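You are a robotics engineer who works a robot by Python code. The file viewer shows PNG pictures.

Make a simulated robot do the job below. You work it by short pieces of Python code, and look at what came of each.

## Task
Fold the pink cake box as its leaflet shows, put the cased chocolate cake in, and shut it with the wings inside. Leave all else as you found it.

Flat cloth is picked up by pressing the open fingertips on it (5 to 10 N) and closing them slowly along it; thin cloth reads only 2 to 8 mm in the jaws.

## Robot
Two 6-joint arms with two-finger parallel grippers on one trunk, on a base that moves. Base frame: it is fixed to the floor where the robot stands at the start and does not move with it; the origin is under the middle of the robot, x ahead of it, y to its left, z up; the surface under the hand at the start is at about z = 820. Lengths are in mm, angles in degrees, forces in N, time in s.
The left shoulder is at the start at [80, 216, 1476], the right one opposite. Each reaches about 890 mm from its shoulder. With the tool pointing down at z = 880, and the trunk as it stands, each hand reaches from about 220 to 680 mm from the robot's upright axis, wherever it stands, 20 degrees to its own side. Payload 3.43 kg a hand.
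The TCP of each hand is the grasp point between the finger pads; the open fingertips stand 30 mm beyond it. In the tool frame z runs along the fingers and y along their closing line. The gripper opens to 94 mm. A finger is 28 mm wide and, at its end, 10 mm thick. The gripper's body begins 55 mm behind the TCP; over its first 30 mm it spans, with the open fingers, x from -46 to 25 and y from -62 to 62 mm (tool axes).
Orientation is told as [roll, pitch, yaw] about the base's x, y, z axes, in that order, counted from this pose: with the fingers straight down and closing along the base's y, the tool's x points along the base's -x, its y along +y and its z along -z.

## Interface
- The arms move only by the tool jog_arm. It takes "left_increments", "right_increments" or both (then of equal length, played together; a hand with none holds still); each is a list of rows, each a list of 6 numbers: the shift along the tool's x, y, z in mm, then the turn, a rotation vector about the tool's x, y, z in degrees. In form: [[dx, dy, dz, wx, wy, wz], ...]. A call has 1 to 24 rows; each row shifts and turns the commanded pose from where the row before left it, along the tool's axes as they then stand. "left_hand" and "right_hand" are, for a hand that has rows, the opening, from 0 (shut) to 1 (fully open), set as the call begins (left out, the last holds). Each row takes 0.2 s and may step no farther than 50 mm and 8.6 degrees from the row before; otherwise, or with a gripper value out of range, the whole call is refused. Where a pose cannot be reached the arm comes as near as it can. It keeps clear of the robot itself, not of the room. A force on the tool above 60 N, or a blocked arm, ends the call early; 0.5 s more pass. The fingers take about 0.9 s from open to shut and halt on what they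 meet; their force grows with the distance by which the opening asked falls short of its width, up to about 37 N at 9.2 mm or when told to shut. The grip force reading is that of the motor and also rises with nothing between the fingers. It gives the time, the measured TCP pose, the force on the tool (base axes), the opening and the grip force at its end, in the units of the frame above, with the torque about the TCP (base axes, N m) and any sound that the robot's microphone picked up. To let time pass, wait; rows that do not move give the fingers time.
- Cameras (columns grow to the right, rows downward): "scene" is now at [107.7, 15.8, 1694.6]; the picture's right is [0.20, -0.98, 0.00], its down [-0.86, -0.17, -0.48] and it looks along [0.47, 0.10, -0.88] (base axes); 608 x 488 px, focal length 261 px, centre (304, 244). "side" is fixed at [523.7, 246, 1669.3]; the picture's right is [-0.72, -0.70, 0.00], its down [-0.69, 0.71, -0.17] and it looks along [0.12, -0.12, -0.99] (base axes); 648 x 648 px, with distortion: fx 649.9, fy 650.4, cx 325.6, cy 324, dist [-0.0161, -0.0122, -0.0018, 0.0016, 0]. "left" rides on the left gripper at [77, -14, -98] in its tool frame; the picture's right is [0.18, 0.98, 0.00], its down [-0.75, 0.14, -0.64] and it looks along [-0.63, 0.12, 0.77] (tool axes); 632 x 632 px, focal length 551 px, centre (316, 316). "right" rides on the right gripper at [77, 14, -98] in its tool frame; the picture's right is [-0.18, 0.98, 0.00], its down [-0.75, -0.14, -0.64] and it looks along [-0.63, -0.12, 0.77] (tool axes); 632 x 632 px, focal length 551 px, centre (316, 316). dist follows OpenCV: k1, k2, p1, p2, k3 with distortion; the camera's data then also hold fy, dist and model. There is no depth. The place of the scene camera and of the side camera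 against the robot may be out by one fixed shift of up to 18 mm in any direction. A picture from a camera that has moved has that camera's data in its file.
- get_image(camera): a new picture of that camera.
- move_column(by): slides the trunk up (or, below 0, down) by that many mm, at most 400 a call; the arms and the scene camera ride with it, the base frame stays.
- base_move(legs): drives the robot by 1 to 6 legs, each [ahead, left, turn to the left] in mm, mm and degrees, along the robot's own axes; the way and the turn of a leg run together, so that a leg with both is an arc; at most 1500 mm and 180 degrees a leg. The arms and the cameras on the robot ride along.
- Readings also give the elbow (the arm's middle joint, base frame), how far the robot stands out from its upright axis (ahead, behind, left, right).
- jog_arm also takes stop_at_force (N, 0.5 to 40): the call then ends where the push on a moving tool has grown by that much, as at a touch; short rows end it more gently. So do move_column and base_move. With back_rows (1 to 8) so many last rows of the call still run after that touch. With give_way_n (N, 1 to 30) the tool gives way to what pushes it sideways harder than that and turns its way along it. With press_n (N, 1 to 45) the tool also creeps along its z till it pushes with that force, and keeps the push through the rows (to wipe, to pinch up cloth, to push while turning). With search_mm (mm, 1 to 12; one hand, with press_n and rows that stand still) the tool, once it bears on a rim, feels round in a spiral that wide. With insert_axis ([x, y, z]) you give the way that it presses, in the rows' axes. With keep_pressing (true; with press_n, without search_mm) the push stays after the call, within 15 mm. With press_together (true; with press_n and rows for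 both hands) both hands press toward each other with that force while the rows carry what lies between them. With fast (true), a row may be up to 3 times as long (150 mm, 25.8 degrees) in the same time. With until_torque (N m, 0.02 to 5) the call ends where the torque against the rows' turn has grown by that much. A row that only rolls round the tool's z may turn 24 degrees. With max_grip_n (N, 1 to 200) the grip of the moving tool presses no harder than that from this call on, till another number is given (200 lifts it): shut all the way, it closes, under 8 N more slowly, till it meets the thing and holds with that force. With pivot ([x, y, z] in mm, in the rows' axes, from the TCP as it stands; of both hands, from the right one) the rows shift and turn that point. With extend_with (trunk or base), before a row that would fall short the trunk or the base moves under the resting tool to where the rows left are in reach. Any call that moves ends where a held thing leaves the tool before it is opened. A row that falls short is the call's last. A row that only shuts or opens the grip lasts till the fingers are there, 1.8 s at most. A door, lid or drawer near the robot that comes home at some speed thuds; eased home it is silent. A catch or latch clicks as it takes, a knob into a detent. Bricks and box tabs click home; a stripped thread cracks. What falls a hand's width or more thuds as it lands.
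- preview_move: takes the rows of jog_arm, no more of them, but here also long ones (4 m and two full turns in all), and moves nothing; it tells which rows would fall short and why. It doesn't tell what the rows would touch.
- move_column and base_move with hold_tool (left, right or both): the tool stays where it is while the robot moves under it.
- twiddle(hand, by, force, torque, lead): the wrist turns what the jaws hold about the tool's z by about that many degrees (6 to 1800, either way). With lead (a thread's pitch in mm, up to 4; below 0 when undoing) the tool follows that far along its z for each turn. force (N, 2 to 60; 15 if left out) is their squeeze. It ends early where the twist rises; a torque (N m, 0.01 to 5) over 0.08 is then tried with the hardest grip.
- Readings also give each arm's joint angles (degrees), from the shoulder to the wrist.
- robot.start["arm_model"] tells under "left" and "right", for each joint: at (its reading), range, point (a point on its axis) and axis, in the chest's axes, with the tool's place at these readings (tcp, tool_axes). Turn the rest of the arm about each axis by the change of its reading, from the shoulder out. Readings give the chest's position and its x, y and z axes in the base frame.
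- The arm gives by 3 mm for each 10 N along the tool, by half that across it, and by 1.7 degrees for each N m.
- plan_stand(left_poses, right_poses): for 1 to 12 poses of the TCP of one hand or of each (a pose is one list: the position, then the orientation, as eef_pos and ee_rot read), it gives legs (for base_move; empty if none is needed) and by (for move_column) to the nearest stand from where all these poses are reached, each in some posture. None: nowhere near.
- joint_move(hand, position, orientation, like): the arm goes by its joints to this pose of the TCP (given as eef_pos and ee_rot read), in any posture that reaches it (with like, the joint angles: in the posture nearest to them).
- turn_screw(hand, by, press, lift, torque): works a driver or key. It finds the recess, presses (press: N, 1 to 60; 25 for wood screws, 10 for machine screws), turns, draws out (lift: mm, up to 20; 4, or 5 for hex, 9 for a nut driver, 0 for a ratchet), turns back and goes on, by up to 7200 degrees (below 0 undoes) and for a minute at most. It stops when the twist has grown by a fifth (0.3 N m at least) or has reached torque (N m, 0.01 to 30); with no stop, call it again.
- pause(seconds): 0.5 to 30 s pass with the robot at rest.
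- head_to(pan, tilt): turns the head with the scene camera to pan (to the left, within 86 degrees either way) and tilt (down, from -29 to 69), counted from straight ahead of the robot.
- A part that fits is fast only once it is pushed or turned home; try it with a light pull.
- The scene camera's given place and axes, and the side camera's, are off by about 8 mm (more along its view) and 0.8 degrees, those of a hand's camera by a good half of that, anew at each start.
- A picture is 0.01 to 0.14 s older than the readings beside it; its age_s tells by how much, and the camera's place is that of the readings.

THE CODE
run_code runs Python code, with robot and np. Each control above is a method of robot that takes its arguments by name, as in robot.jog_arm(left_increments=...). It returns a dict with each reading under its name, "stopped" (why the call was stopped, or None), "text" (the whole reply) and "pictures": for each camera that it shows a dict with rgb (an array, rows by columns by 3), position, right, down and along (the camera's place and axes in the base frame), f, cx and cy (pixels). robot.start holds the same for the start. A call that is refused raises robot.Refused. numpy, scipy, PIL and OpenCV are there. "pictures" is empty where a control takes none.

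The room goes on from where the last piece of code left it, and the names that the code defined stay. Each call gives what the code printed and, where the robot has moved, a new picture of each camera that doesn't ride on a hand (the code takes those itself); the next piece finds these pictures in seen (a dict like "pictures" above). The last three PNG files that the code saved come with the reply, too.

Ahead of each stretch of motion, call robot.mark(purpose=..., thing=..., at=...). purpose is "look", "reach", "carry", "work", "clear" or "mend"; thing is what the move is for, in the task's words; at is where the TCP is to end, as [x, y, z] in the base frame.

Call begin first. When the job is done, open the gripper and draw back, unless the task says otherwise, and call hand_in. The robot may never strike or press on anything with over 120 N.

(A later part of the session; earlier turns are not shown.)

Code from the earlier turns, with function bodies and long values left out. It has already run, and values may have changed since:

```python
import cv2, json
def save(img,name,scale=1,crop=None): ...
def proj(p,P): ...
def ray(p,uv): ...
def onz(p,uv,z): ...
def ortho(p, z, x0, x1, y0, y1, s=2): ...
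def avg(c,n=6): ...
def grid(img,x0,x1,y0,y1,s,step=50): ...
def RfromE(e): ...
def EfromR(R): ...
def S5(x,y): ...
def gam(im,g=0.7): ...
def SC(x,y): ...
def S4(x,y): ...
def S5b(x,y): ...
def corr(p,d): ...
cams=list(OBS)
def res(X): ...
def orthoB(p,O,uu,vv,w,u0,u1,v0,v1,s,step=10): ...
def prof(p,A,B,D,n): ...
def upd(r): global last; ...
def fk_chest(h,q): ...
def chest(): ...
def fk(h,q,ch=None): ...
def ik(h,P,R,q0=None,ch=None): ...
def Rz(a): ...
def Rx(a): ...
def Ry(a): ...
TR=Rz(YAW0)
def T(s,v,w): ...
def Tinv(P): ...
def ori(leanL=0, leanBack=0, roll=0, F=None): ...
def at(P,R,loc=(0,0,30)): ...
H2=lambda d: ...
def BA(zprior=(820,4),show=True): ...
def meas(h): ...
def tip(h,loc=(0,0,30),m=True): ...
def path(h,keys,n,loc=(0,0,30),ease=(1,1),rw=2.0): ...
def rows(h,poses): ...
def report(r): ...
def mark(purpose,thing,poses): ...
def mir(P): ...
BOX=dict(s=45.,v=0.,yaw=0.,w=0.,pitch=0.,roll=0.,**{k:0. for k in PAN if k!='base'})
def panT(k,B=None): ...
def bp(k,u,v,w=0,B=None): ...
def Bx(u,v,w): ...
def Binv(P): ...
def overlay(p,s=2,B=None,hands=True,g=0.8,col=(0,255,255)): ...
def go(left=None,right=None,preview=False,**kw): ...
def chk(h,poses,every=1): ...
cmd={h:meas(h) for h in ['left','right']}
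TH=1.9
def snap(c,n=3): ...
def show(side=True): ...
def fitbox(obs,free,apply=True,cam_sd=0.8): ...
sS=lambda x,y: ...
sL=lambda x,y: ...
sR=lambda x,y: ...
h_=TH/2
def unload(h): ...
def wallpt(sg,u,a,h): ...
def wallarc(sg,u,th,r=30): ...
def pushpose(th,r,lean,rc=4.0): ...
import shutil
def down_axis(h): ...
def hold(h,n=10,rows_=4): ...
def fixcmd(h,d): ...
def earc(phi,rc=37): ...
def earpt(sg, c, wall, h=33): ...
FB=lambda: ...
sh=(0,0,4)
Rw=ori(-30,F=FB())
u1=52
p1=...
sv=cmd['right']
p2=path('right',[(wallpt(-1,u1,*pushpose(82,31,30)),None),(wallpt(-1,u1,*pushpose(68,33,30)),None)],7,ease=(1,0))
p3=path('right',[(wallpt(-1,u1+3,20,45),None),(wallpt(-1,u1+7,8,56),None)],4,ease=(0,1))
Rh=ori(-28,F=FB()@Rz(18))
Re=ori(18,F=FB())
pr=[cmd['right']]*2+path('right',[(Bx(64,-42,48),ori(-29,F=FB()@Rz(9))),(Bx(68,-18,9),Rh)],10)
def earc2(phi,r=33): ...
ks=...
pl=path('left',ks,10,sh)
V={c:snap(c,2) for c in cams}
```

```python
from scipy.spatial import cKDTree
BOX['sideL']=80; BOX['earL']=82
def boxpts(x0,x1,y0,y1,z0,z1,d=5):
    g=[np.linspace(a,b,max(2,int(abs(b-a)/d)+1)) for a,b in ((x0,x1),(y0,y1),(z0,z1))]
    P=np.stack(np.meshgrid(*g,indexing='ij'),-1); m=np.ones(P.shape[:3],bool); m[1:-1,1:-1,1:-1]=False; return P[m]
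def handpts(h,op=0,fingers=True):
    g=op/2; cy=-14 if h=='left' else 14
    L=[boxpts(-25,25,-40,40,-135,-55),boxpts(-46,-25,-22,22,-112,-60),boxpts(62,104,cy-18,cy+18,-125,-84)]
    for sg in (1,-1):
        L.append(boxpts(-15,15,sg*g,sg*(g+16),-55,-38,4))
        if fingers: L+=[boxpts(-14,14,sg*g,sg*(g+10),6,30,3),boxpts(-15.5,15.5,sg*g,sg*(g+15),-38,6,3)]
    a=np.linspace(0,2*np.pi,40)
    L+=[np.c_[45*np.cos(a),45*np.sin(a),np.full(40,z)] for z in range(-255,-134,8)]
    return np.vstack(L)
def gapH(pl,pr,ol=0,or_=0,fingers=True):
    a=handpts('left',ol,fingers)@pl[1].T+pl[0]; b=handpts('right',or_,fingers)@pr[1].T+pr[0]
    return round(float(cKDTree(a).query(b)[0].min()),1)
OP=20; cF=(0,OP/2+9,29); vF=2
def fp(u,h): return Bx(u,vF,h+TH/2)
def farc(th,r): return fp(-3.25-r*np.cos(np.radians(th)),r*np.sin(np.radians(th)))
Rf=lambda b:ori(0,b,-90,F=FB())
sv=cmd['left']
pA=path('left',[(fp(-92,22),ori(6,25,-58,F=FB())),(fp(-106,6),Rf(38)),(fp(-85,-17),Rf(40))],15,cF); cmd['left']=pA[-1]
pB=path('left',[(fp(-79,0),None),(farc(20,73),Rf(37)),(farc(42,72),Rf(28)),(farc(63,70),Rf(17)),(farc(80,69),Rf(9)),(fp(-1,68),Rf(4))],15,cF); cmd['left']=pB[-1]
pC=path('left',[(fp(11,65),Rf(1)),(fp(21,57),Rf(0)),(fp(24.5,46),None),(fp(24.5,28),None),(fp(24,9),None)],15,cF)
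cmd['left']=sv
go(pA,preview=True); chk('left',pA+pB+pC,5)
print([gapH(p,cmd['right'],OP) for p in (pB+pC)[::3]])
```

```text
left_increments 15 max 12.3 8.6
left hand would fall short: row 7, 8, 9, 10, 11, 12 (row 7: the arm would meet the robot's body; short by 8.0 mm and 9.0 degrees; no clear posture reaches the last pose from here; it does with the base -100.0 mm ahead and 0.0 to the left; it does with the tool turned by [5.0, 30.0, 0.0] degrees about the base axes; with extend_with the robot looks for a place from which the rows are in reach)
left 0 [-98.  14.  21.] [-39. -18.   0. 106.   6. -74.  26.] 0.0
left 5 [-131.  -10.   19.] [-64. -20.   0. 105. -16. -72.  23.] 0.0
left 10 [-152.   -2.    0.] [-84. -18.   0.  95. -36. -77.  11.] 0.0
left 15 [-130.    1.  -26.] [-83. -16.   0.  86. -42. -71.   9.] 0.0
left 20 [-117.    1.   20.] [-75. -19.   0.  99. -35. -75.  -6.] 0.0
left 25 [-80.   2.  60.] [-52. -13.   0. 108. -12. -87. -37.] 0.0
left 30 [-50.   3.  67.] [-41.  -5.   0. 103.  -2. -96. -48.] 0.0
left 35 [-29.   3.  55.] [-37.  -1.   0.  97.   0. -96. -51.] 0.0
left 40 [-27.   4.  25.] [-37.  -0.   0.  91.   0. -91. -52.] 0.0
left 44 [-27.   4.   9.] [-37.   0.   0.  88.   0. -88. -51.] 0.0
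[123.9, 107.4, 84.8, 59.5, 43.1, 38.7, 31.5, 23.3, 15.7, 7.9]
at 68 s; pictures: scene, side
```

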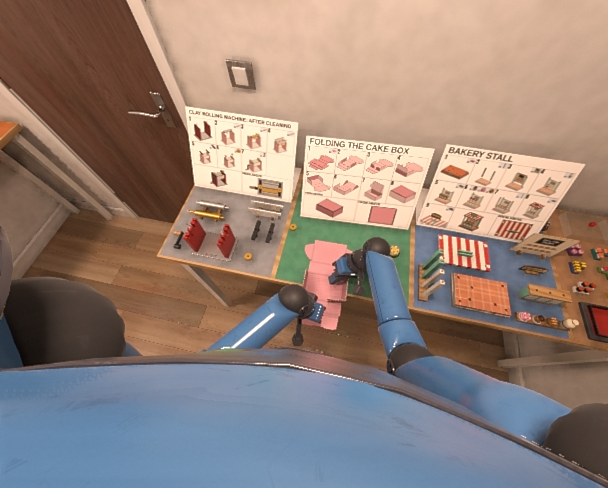

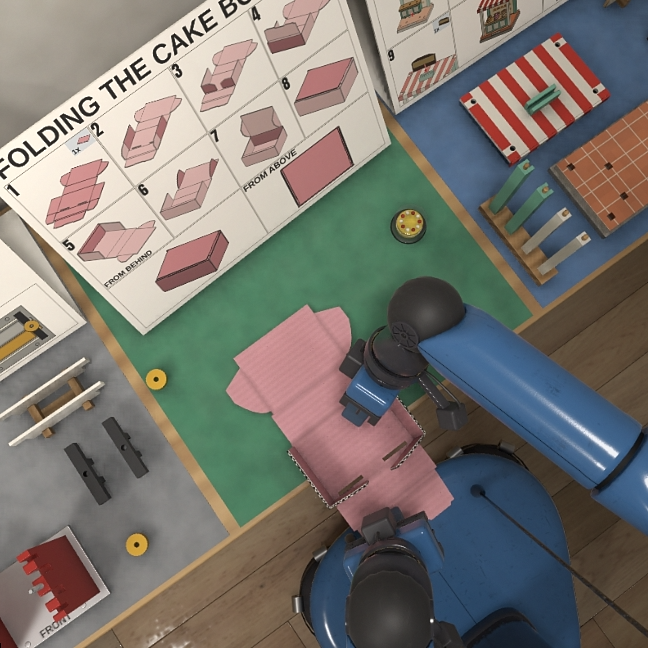

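```python
vF=20
def fp(u,h,v=None): return Bx(u,vF if v is None else v,h+TH/2)
def farc(th,r,v=None): return fp(-3.25-r*np.cos(np.radians(th)),r*np.sin(np.radians(th)),v)
Rf=lambda l,b=0:ori(l,b,-90,F=FB())
cU=(-14,OP/2+9,29)   # upper far corner of the far finger
def chain(h,*segs):
    sv=cmd[h]; out=[]
    for sg in segs:
        p=path(h,*sg[:2],**(sg[2] if len(sg)>2 else {})); cmd[h]=p[-1]; out.append(p)
    cmd[h]=sv; return out
def prev(h,*ps):
    allp=[p for q in ps for p in q]; k=int(np.ceil(len(allp)/23)); sub=allp[k-1::k]+[allp[-1]]
    a=np.array(rows(h,allp)); print('max step',np.linalg.norm(a[:,:3],axis=1).max().round(1),np.linalg.norm(a[:,3:],axis=1).max().round(1),robot.preview_move(**{h+'_increments':rows(h,sub)})['text'])
pA,pB,pC=chain('left',([(fp(-68,26,48),ori(26,3,-58,F=FB())),(fp(-70,10,76),Rf(37)),(fp(-70,-17,52),Rf(40))],16,dict(loc=cU)),
 ([(farc(0,67,51),None),(farc(22,66,51),None),(farc(44,65,51),Rf(40,4)),(farc(64,66,44),Rf(36,10)),(farc(79,68,22),Rf(20,10)),(fp(-3,69,vF-14),Rf(3,4))],18,dict(loc=cU)),
 ([(fp(11,65),Rf(0,1)),(fp(21,57),Rf(0)),(fp(24.5,46),None),(fp(24.5,28),None),(fp(24,9),None)],15,dict(loc=cF)))
prev('left',pA,pB,pC)
print([gapH(p,cmd['right'],OP) for p in (pB+pC)[::3]+pC[-1:]])
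fpts=np.vstack([boxpts(-14,14,sg*OP/2,sg*(OP/2+10),6,30,2) for sg in (1,-1)])
for p,r_ in pA:
    Q=np.array([Binv(q) for q in fpts[::5]@r_.T+p]); m=(Q[:,0]>-92)&(abs(Q[:,1])<61)
    print(np.round([Q[m,2].min(),Q[m,2].max()]) if m.any() else '-',end=' ')
```

```text
max step 13.1 7.5 every row is in reach
[139.7, 137.1, 129.6, 110.7, 85.2, 62.8, 56.0, 44.7, 34.1, 26.6, 21.2, 20.0]
[16. 51.] [17. 53.] [18. 54.] [18. 56.] [18. 56.] [18. 53.] [18. 50.] [20. 49.] [22. 38.] - - - - - [-17.  -7.] [-25.  -6.]
at 68 s; pictures: scene, side
```

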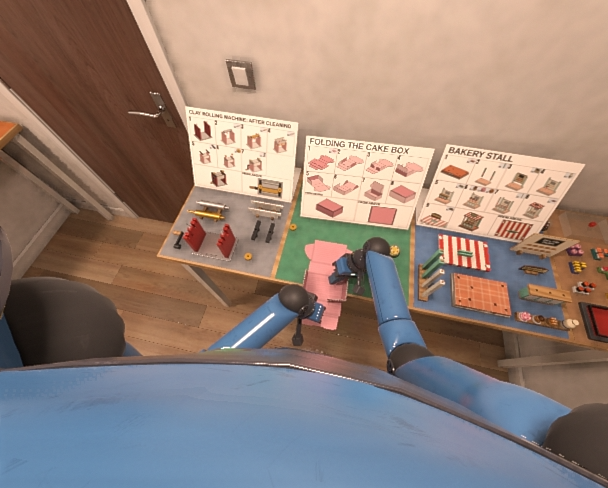

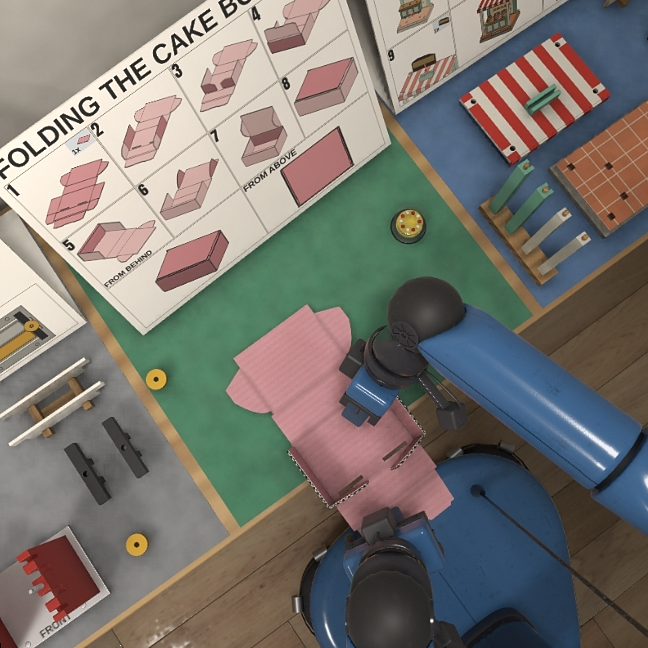

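```python
mark('reach','front wall of the box',pA)
r=go(pA,left_hand=OP/94)
mark('work','front wall of the box',pB)
r=go(pB)
BOX.update(front=70,strip=20,inner=20)
V={c:snap(c,2) for c in cams}; show()
```

```text
t 71.4 stopped: None
  left tip [-122.51   60.73  -26.53] err [ 0.39 -0.41 -0.71] F [ 0.22  0.45 -0.4 ] M [-0.02 -0.01  0.02] open 19.9 0.1
  right tip [ 36.86 -13.84   4.73] err [0.02 1.17 2.49] F [-0.97 -0.28 15.  ] M [ 0.1   0.08 -0.01] open 0.1 28.9
  > right_still pressing with: 14
  > left joints allow a turn about the tool's z of: [70.0, -270.0]
  > trunk travel left (down, up): [-807.0, 33.0]
t 75.3 stopped: None
  left tip [-53.8   21.41  66.3 ] err [ 0.89  0.73 -0.59] F [-2.12 -0.08 -0.3 ] M [0.02 0.03 0.03] open 19.7 0.1
  right tip [ 37.79 -14.33   5.  ] err [0.94 0.68 2.77] F [-1.73 -1.64 14.1 ] M [0.04 0.09 0.06] open 0.1 28.7
  > right_still pressing with: 14
  > left joints allow a turn about the tool's z of: [120.0, -220.0]
  > trunk travel left (down, up): [-807.0, 33.0]
at 75 s; pictures: scene, side, a.png, b.png
```

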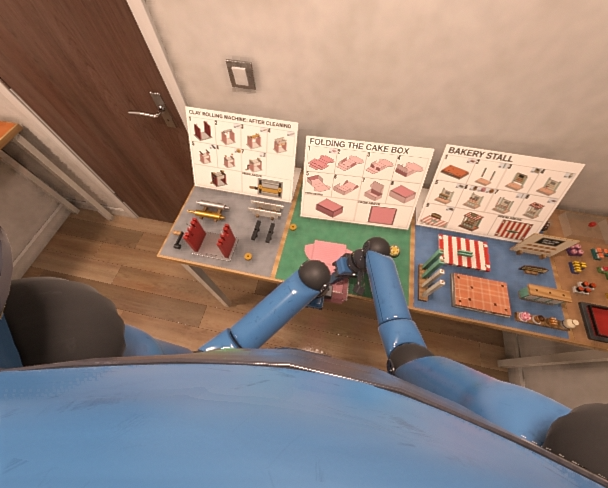

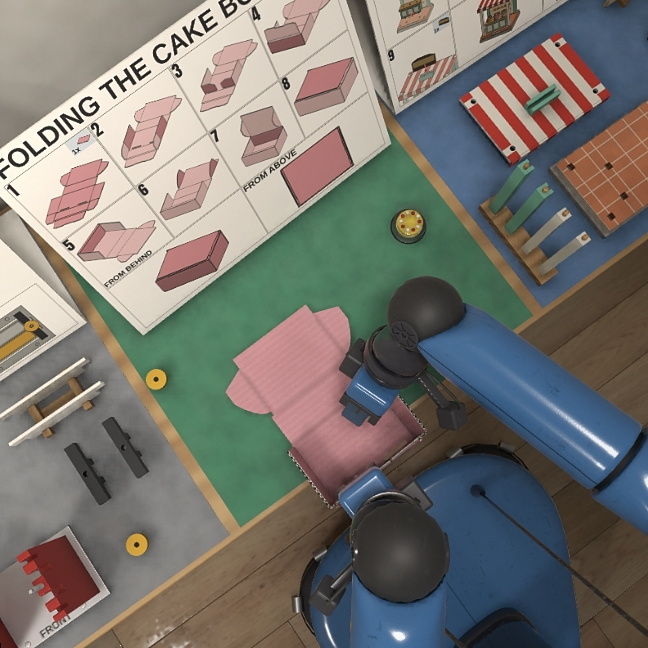

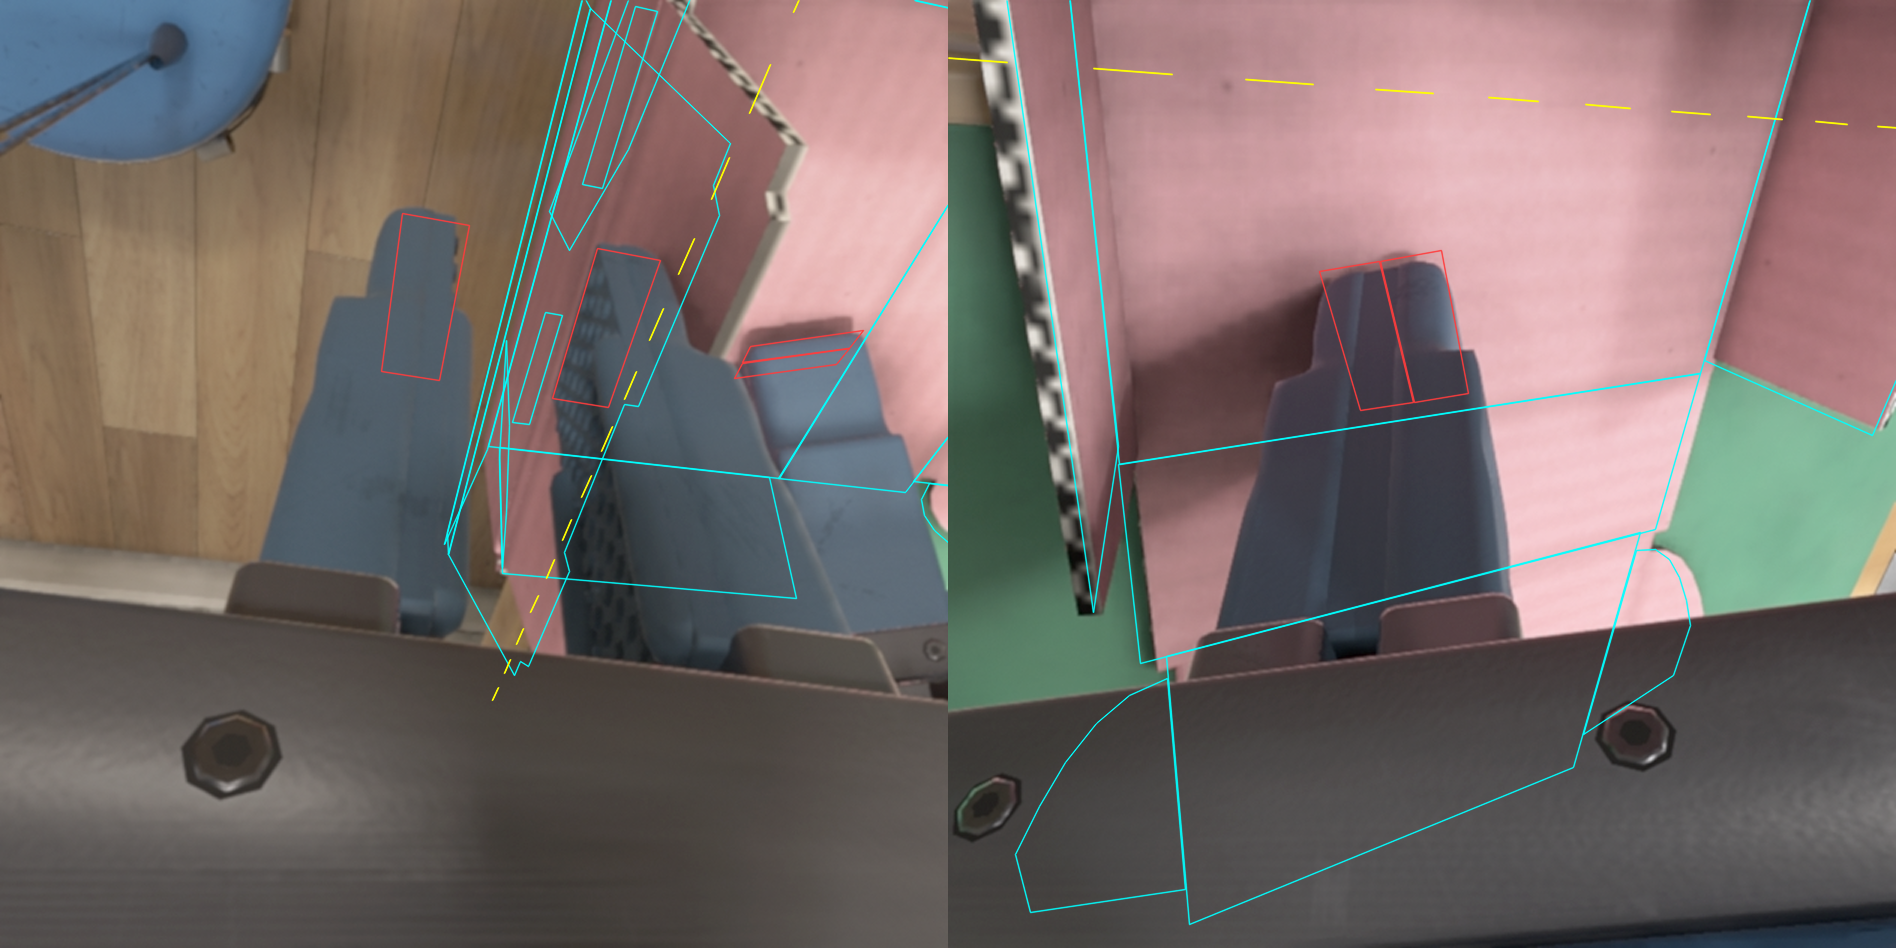

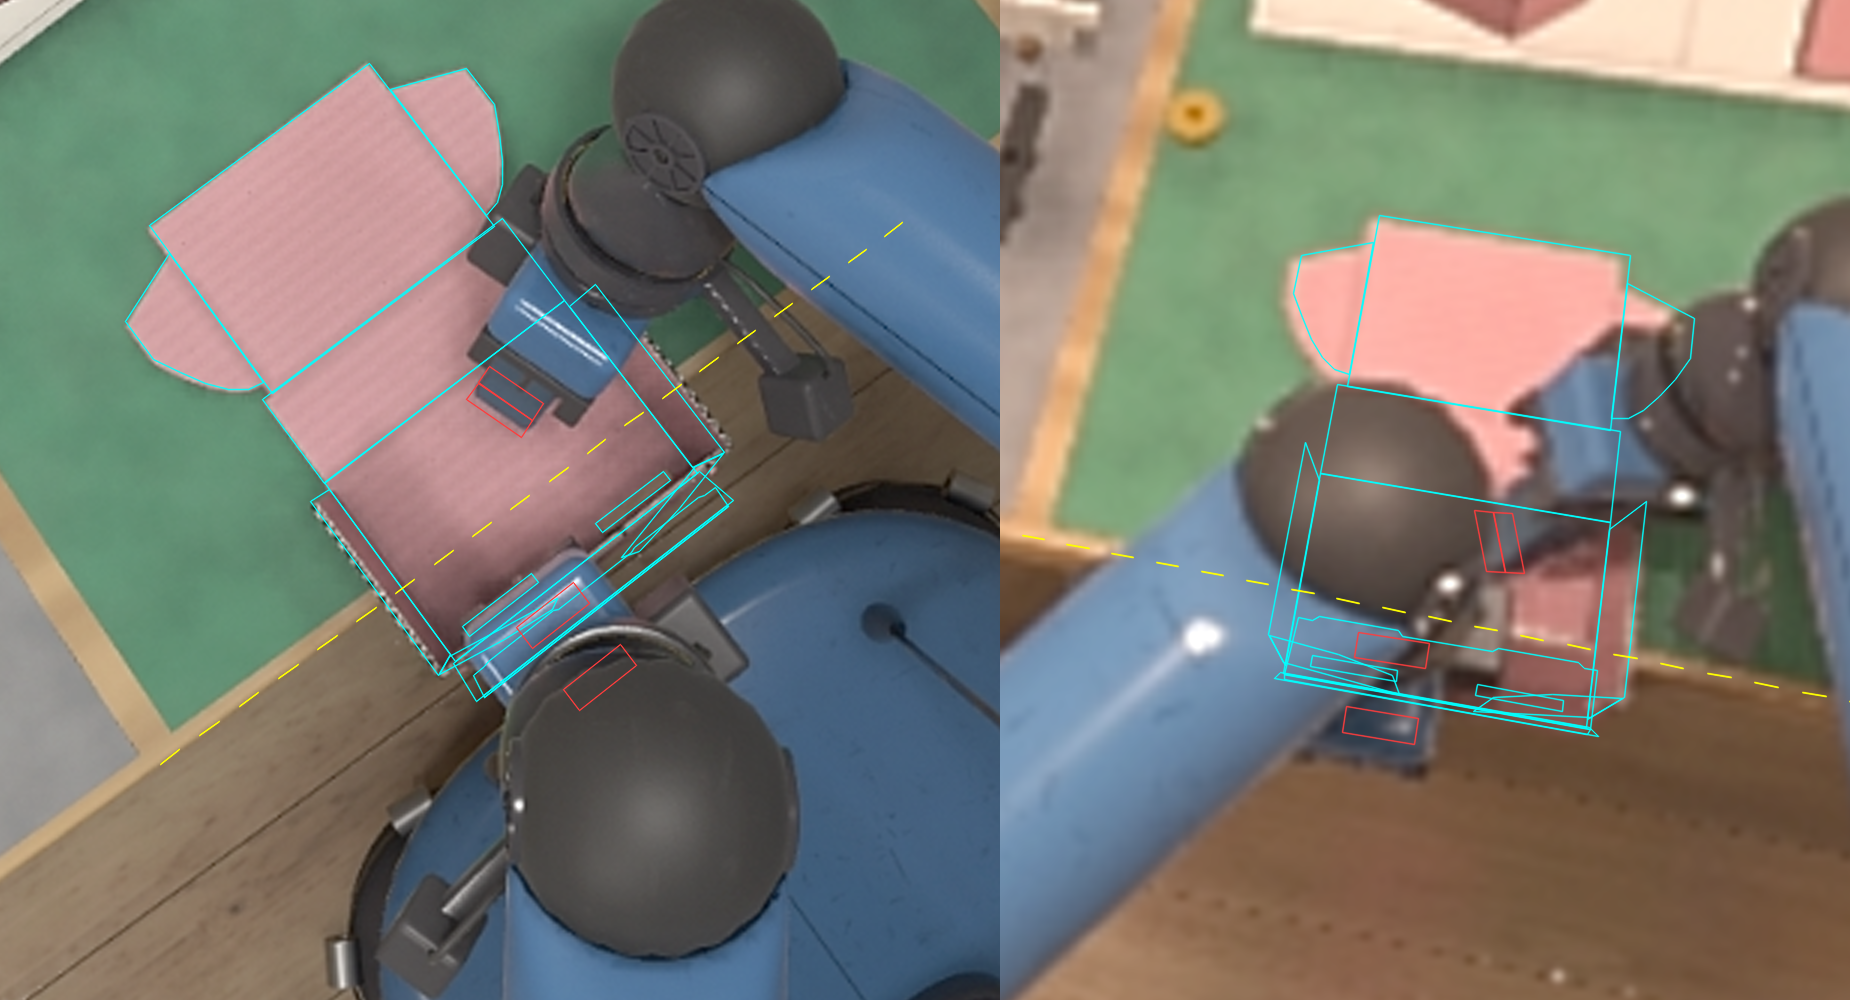

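```python
r=upd(robot.pause(seconds=1)); report(r)
BOX.update(front=85,strip=8,inner=8,sideR=71,earR=88,earL=88)
fitbox([(V['left'],'inner',(-88.3,58.3),sL(797,143)),(V['left'],'inner',(-91.3,50.5),sL(781,218)),(V['left'],'front',(-44,-65.5),sL(495,545)),(V['left'],'back',(132.7,-64.5),sL(916,485))][:3],['front','strip'],apply=False,cam_sd=1.5)
save(overlay(V['side'],8)[3100:4300,2300:3600],'a.png')
```

```text
t 76.3 stopped: None
  left tip [-53.97  21.71  66.05] err [ 0.73  1.03 -0.85] F [-1.3   0.98  0.1 ] M [-0.01 -0.    0.05] open 19.7 0.1
  right tip [ 37.85 -14.32   5.  ] err [1.   0.7  2.77] F [-0.98 -1.3  12.4 ] M [ 0.04  0.09 -0.01] open 0.1 28.7
  > left_mean force: [-1.17, 0.39, -0.26]
  > right_mean force: [-1.66, -0.93, 13.2]
  > right_still pressing with: 14
  > trunk travel left (down, up): [-807.0, 33.0]
{'front': 88.6, 'strip': 3.8} cam [-0.22 -2.05  1.81] res [ 0.3  0.5 -0.3 -0.6 -0.1  0.4]
at 76 s; pictures: scene, side, a.png
```

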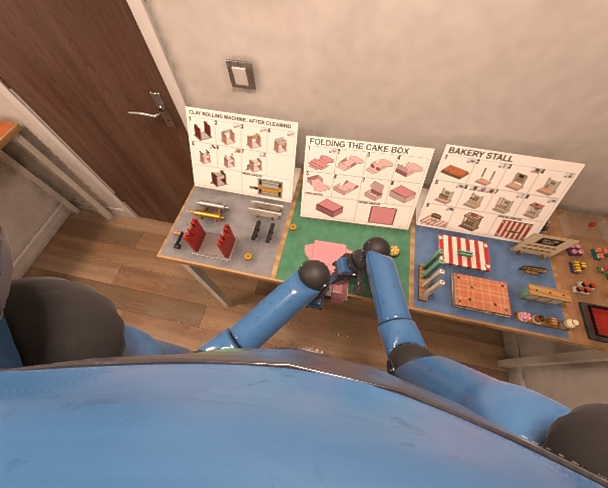

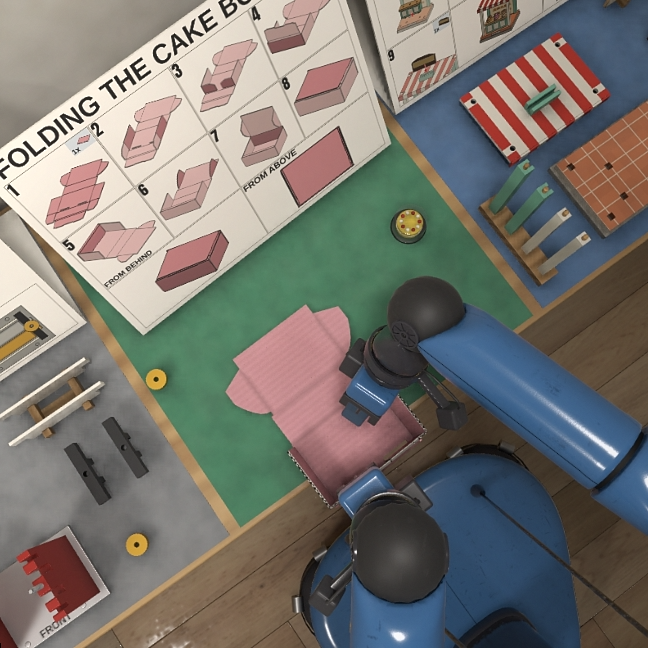

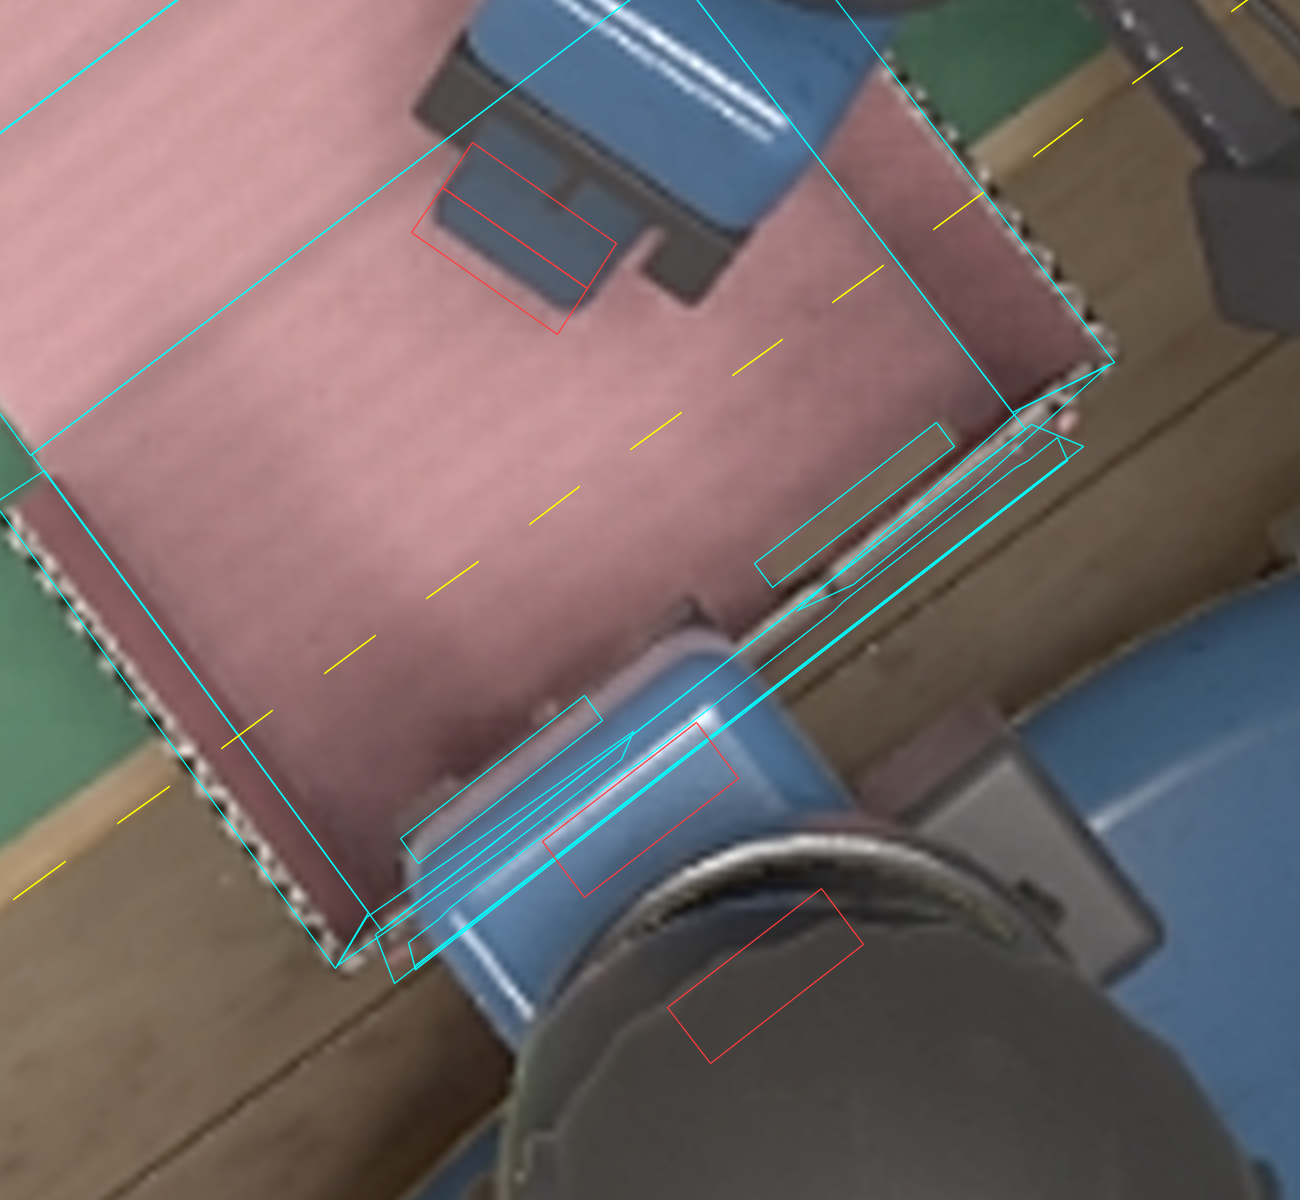

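```python
fixcmd('left',(0.7,0.6,-0.7)); BOX['yaw']=1.7
pC=path('left',[(fp(11,65),Rf(0,1)),(fp(21,57),Rf(0)),(fp(24.5,47),None),(fp(24.5,37),None)],10,cF)
mark('work','inner wall of the box',pC)
r=go(pC+[pC[-1]]*2)
BOX.update(front=93,strip=60,inner=60,sideR=78,earR=95,earL=95)
V={c:snap(c,2) for c in cams}; show()
save(np.hstack([cv2.resize(gam(V['side']['rgb'][385:535,280:450]),None,fx=6,fy=6,interpolation=cv2.INTER_CUBIC),cv2.resize(gam(V['left']['rgb']),(900,900))]),'c.png')
```

```text
t 78.9 stopped: None
  left tip [-24.73  21.13  46.77] err [ 2.67 -0.42  9.82] F [ 1.59  8.01 22.4 ] M [ 0.21 -0.49  0.12] open 20.4 1.2
  right tip [ 37.78 -14.75   4.41] err [0.93 0.27 2.18] F [ 0.37 -3.69 13.4 ] M [-0.04  0.02  0.08] open 0.1 28.6
  > left_mean force: [2.05, 6.4, 23.47]
  > right_mean force: [-0.64, -3.83, 14.15]
  > right_still pressing with: 14
  > left joints allow a turn about the tool's z of: [110.0, -220.0]
  > trunk travel left (down, up): [-807.0, 33.0]
at 79 s; pictures: scene, side, a.png, b.png, c.png
```

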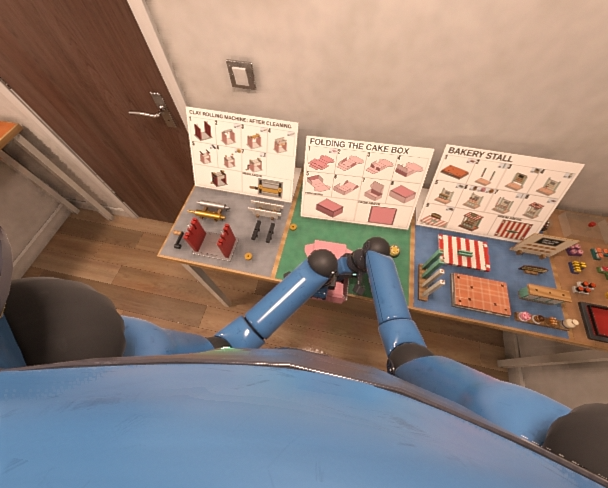

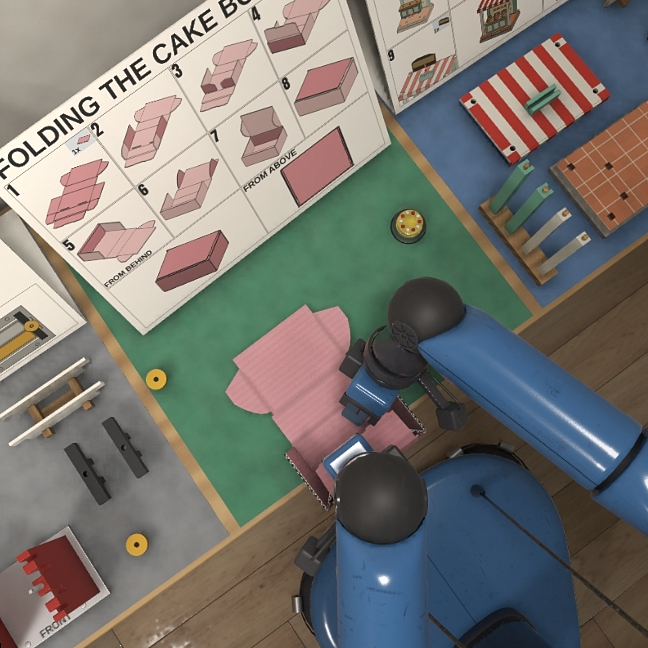

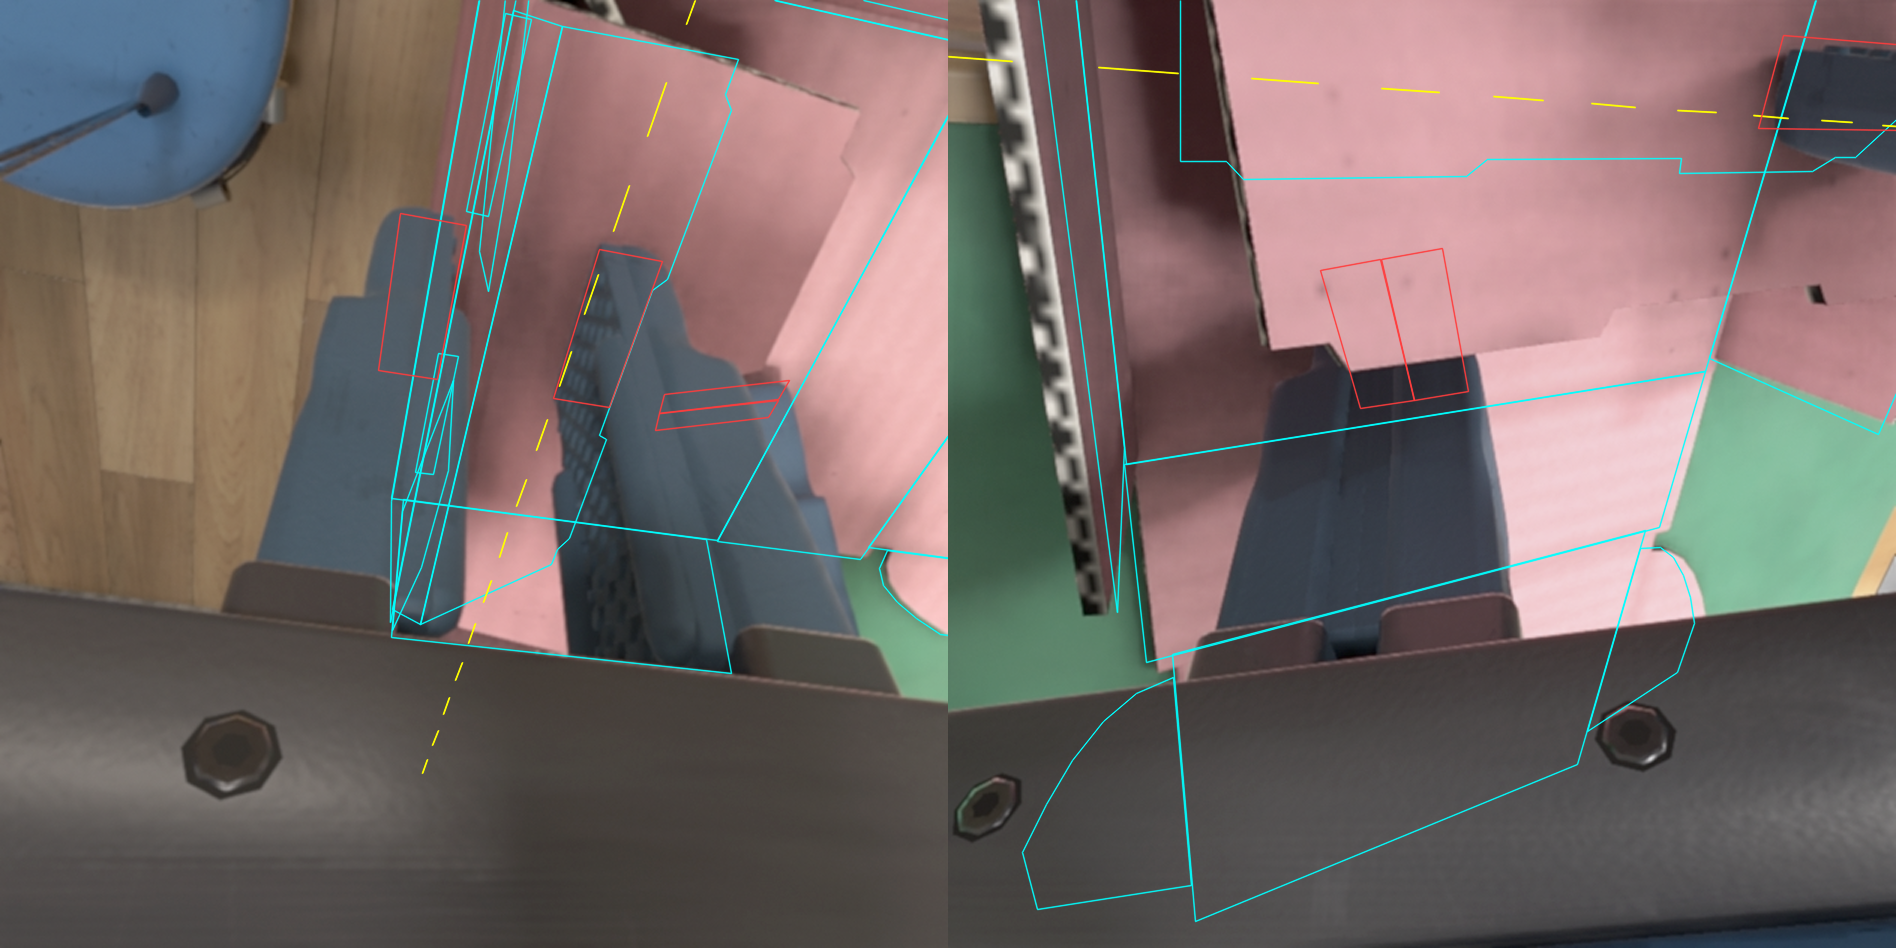

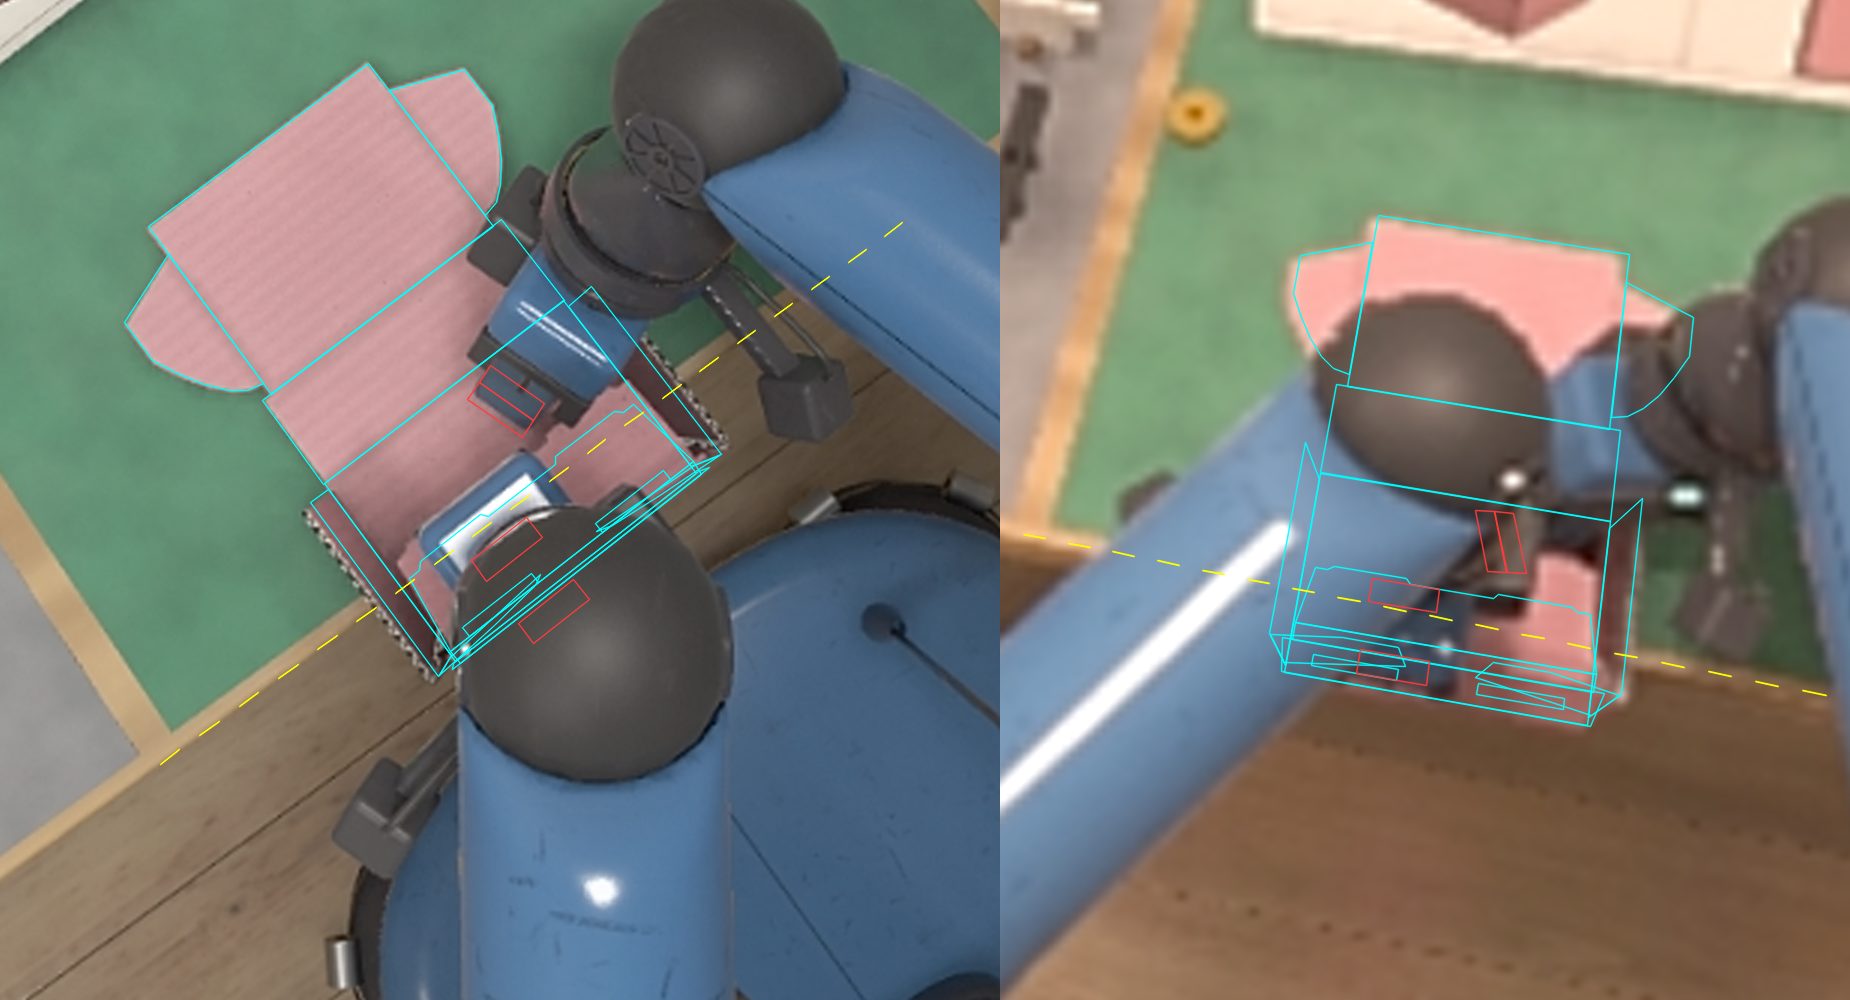

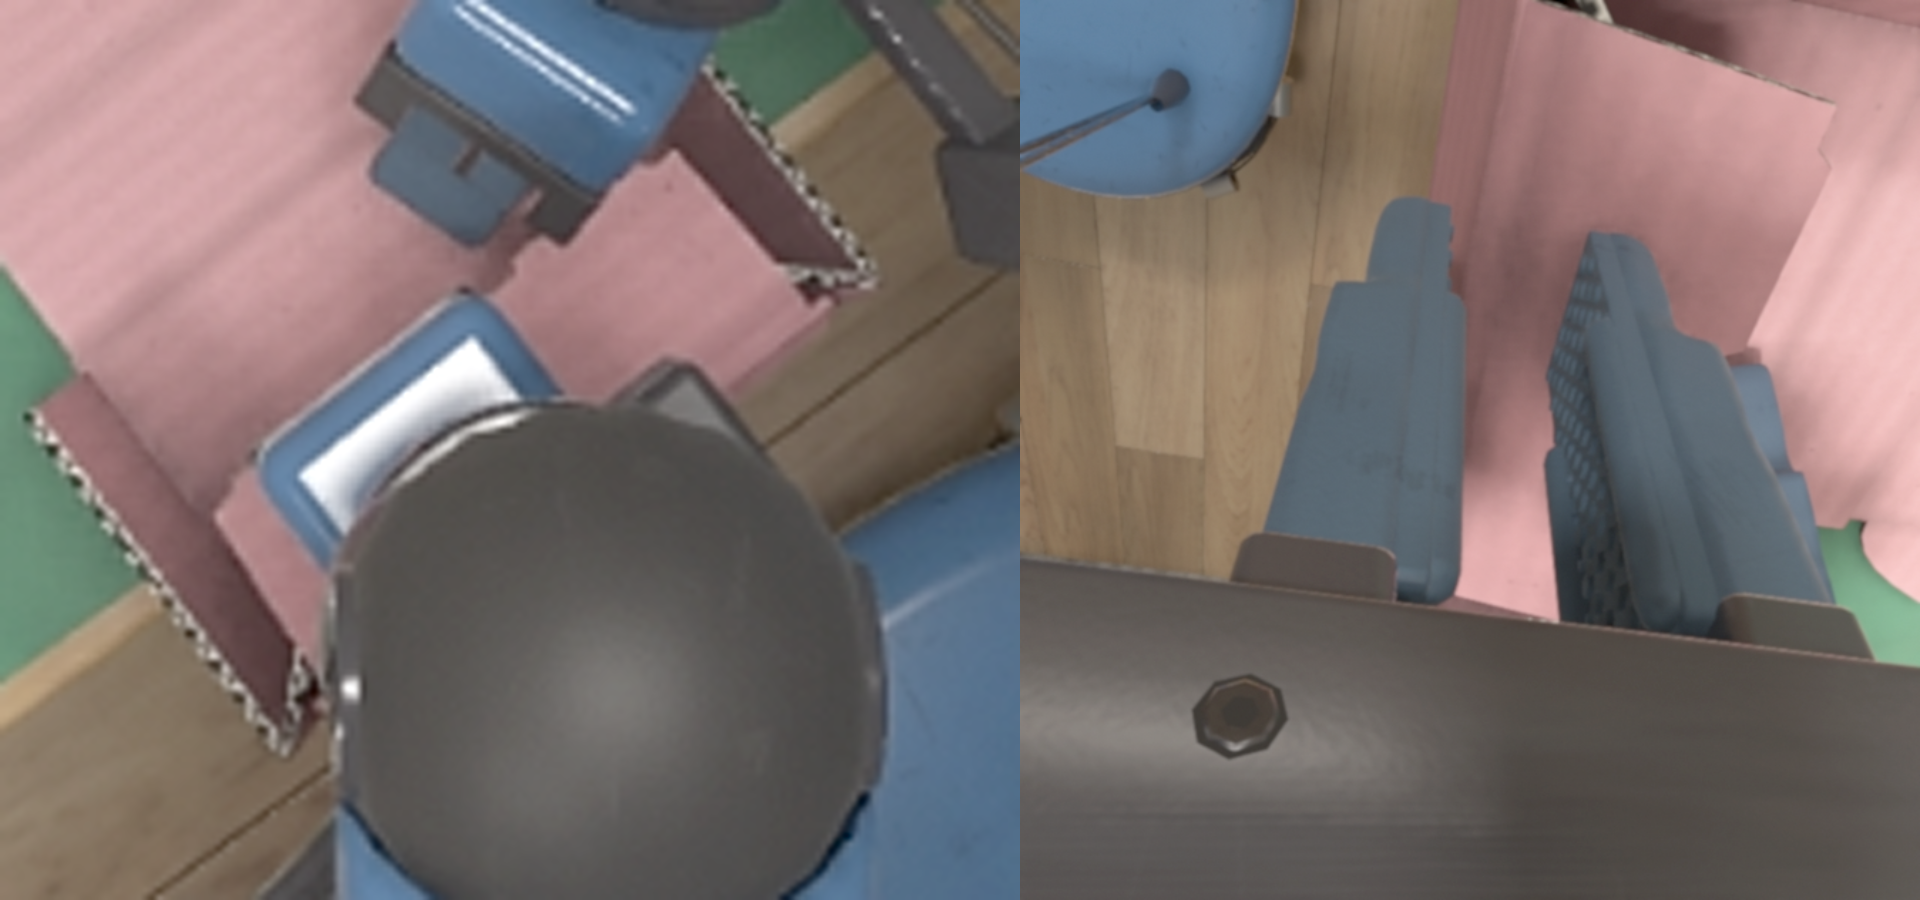

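```python
BOX.update(front=102,strip=40,inner=40,sideR=72,sideL=74,earR=135,earL=135)
fitbox([(V['left'],'inner',(-88.3,58.3,-h_),sL(859,110)),(V['left'],'inner',(-91.3,50.5,-h_),sL(853,176)),(V['right'],'inner',(-88.3,-58.3,-h_),sR(1270,350)),(V['right'],'inner',(-91.3,-50.5,-h_),sR(1348,372)),(V['right'],'inner',(-91.3,-19.5,-h_),sR(1600,338)),(V['right'],'base',(85.5,65.3,h_),sR(1716,362)),(V['right'],'back',(132.7,-64.5,h_),sR(1158,672))],['front','strip'],cam_sd=1.2)
pl=path('left',[(fp(25,50),None),(fp(22,58),None)],7,cF)
mark('mend','inner wall of the box',pl)
r=go(pl+[pl[-1]]*2)
BOX.update(front=80,earR=85,earL=85)
def closeup(name='c.png',crop=(280,385,450,535)):
    x0,y0,x1,y1=crop
    save(np.hstack([cv2.resize(gam(V['side']['rgb'][y0:y1,x0:x1]),(int(900*(x1-x0)/(y1-y0)),900),interpolation=cv2.INTER_CUBIC),cv2.resize(gam(V['left']['rgb']),(900,900))]),name)
V={c:snap(c,2) for c in cams}; show(False); closeup()
```

```text
{'front': 101.4, 'strip': 28.1} cam [ 1.39 -2.73  0.67 -0.82 -0.03 -0.62] res [ 0.3  0.5 -0.1 -0.3  0.1 -0.4  0.7 -0.5 -0.4  1.   0.5  1.5 -5.8 -0.6]
t 80.8 stopped: None
  left tip [-28.96  20.    58.26] err [ 0.93 -1.48  0.31] F [-2.02  1.05 -0.1 ] M [0.06 0.01 0.05] open 19.6 0.0
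  right tip [ 38.01 -15.26   4.06] err [ 1.17 -0.24  1.83] F [-0.76 -3.09 14.6 ] M [-0.02  0.04  0.04] open 0.1 29.1
  > left_mean force: [-1.96, 1.78, 0.77]
  > right_mean force: [-1.89, -2.49, 14.23]
  > right_still pressing with: 14
  > left joints allow a turn about the tool's z of: [110.0, -220.0]
  > trunk travel left (down, up): [-807.0, 33.0]
at 81 s; pictures: scene, side, a.png, c.png
```

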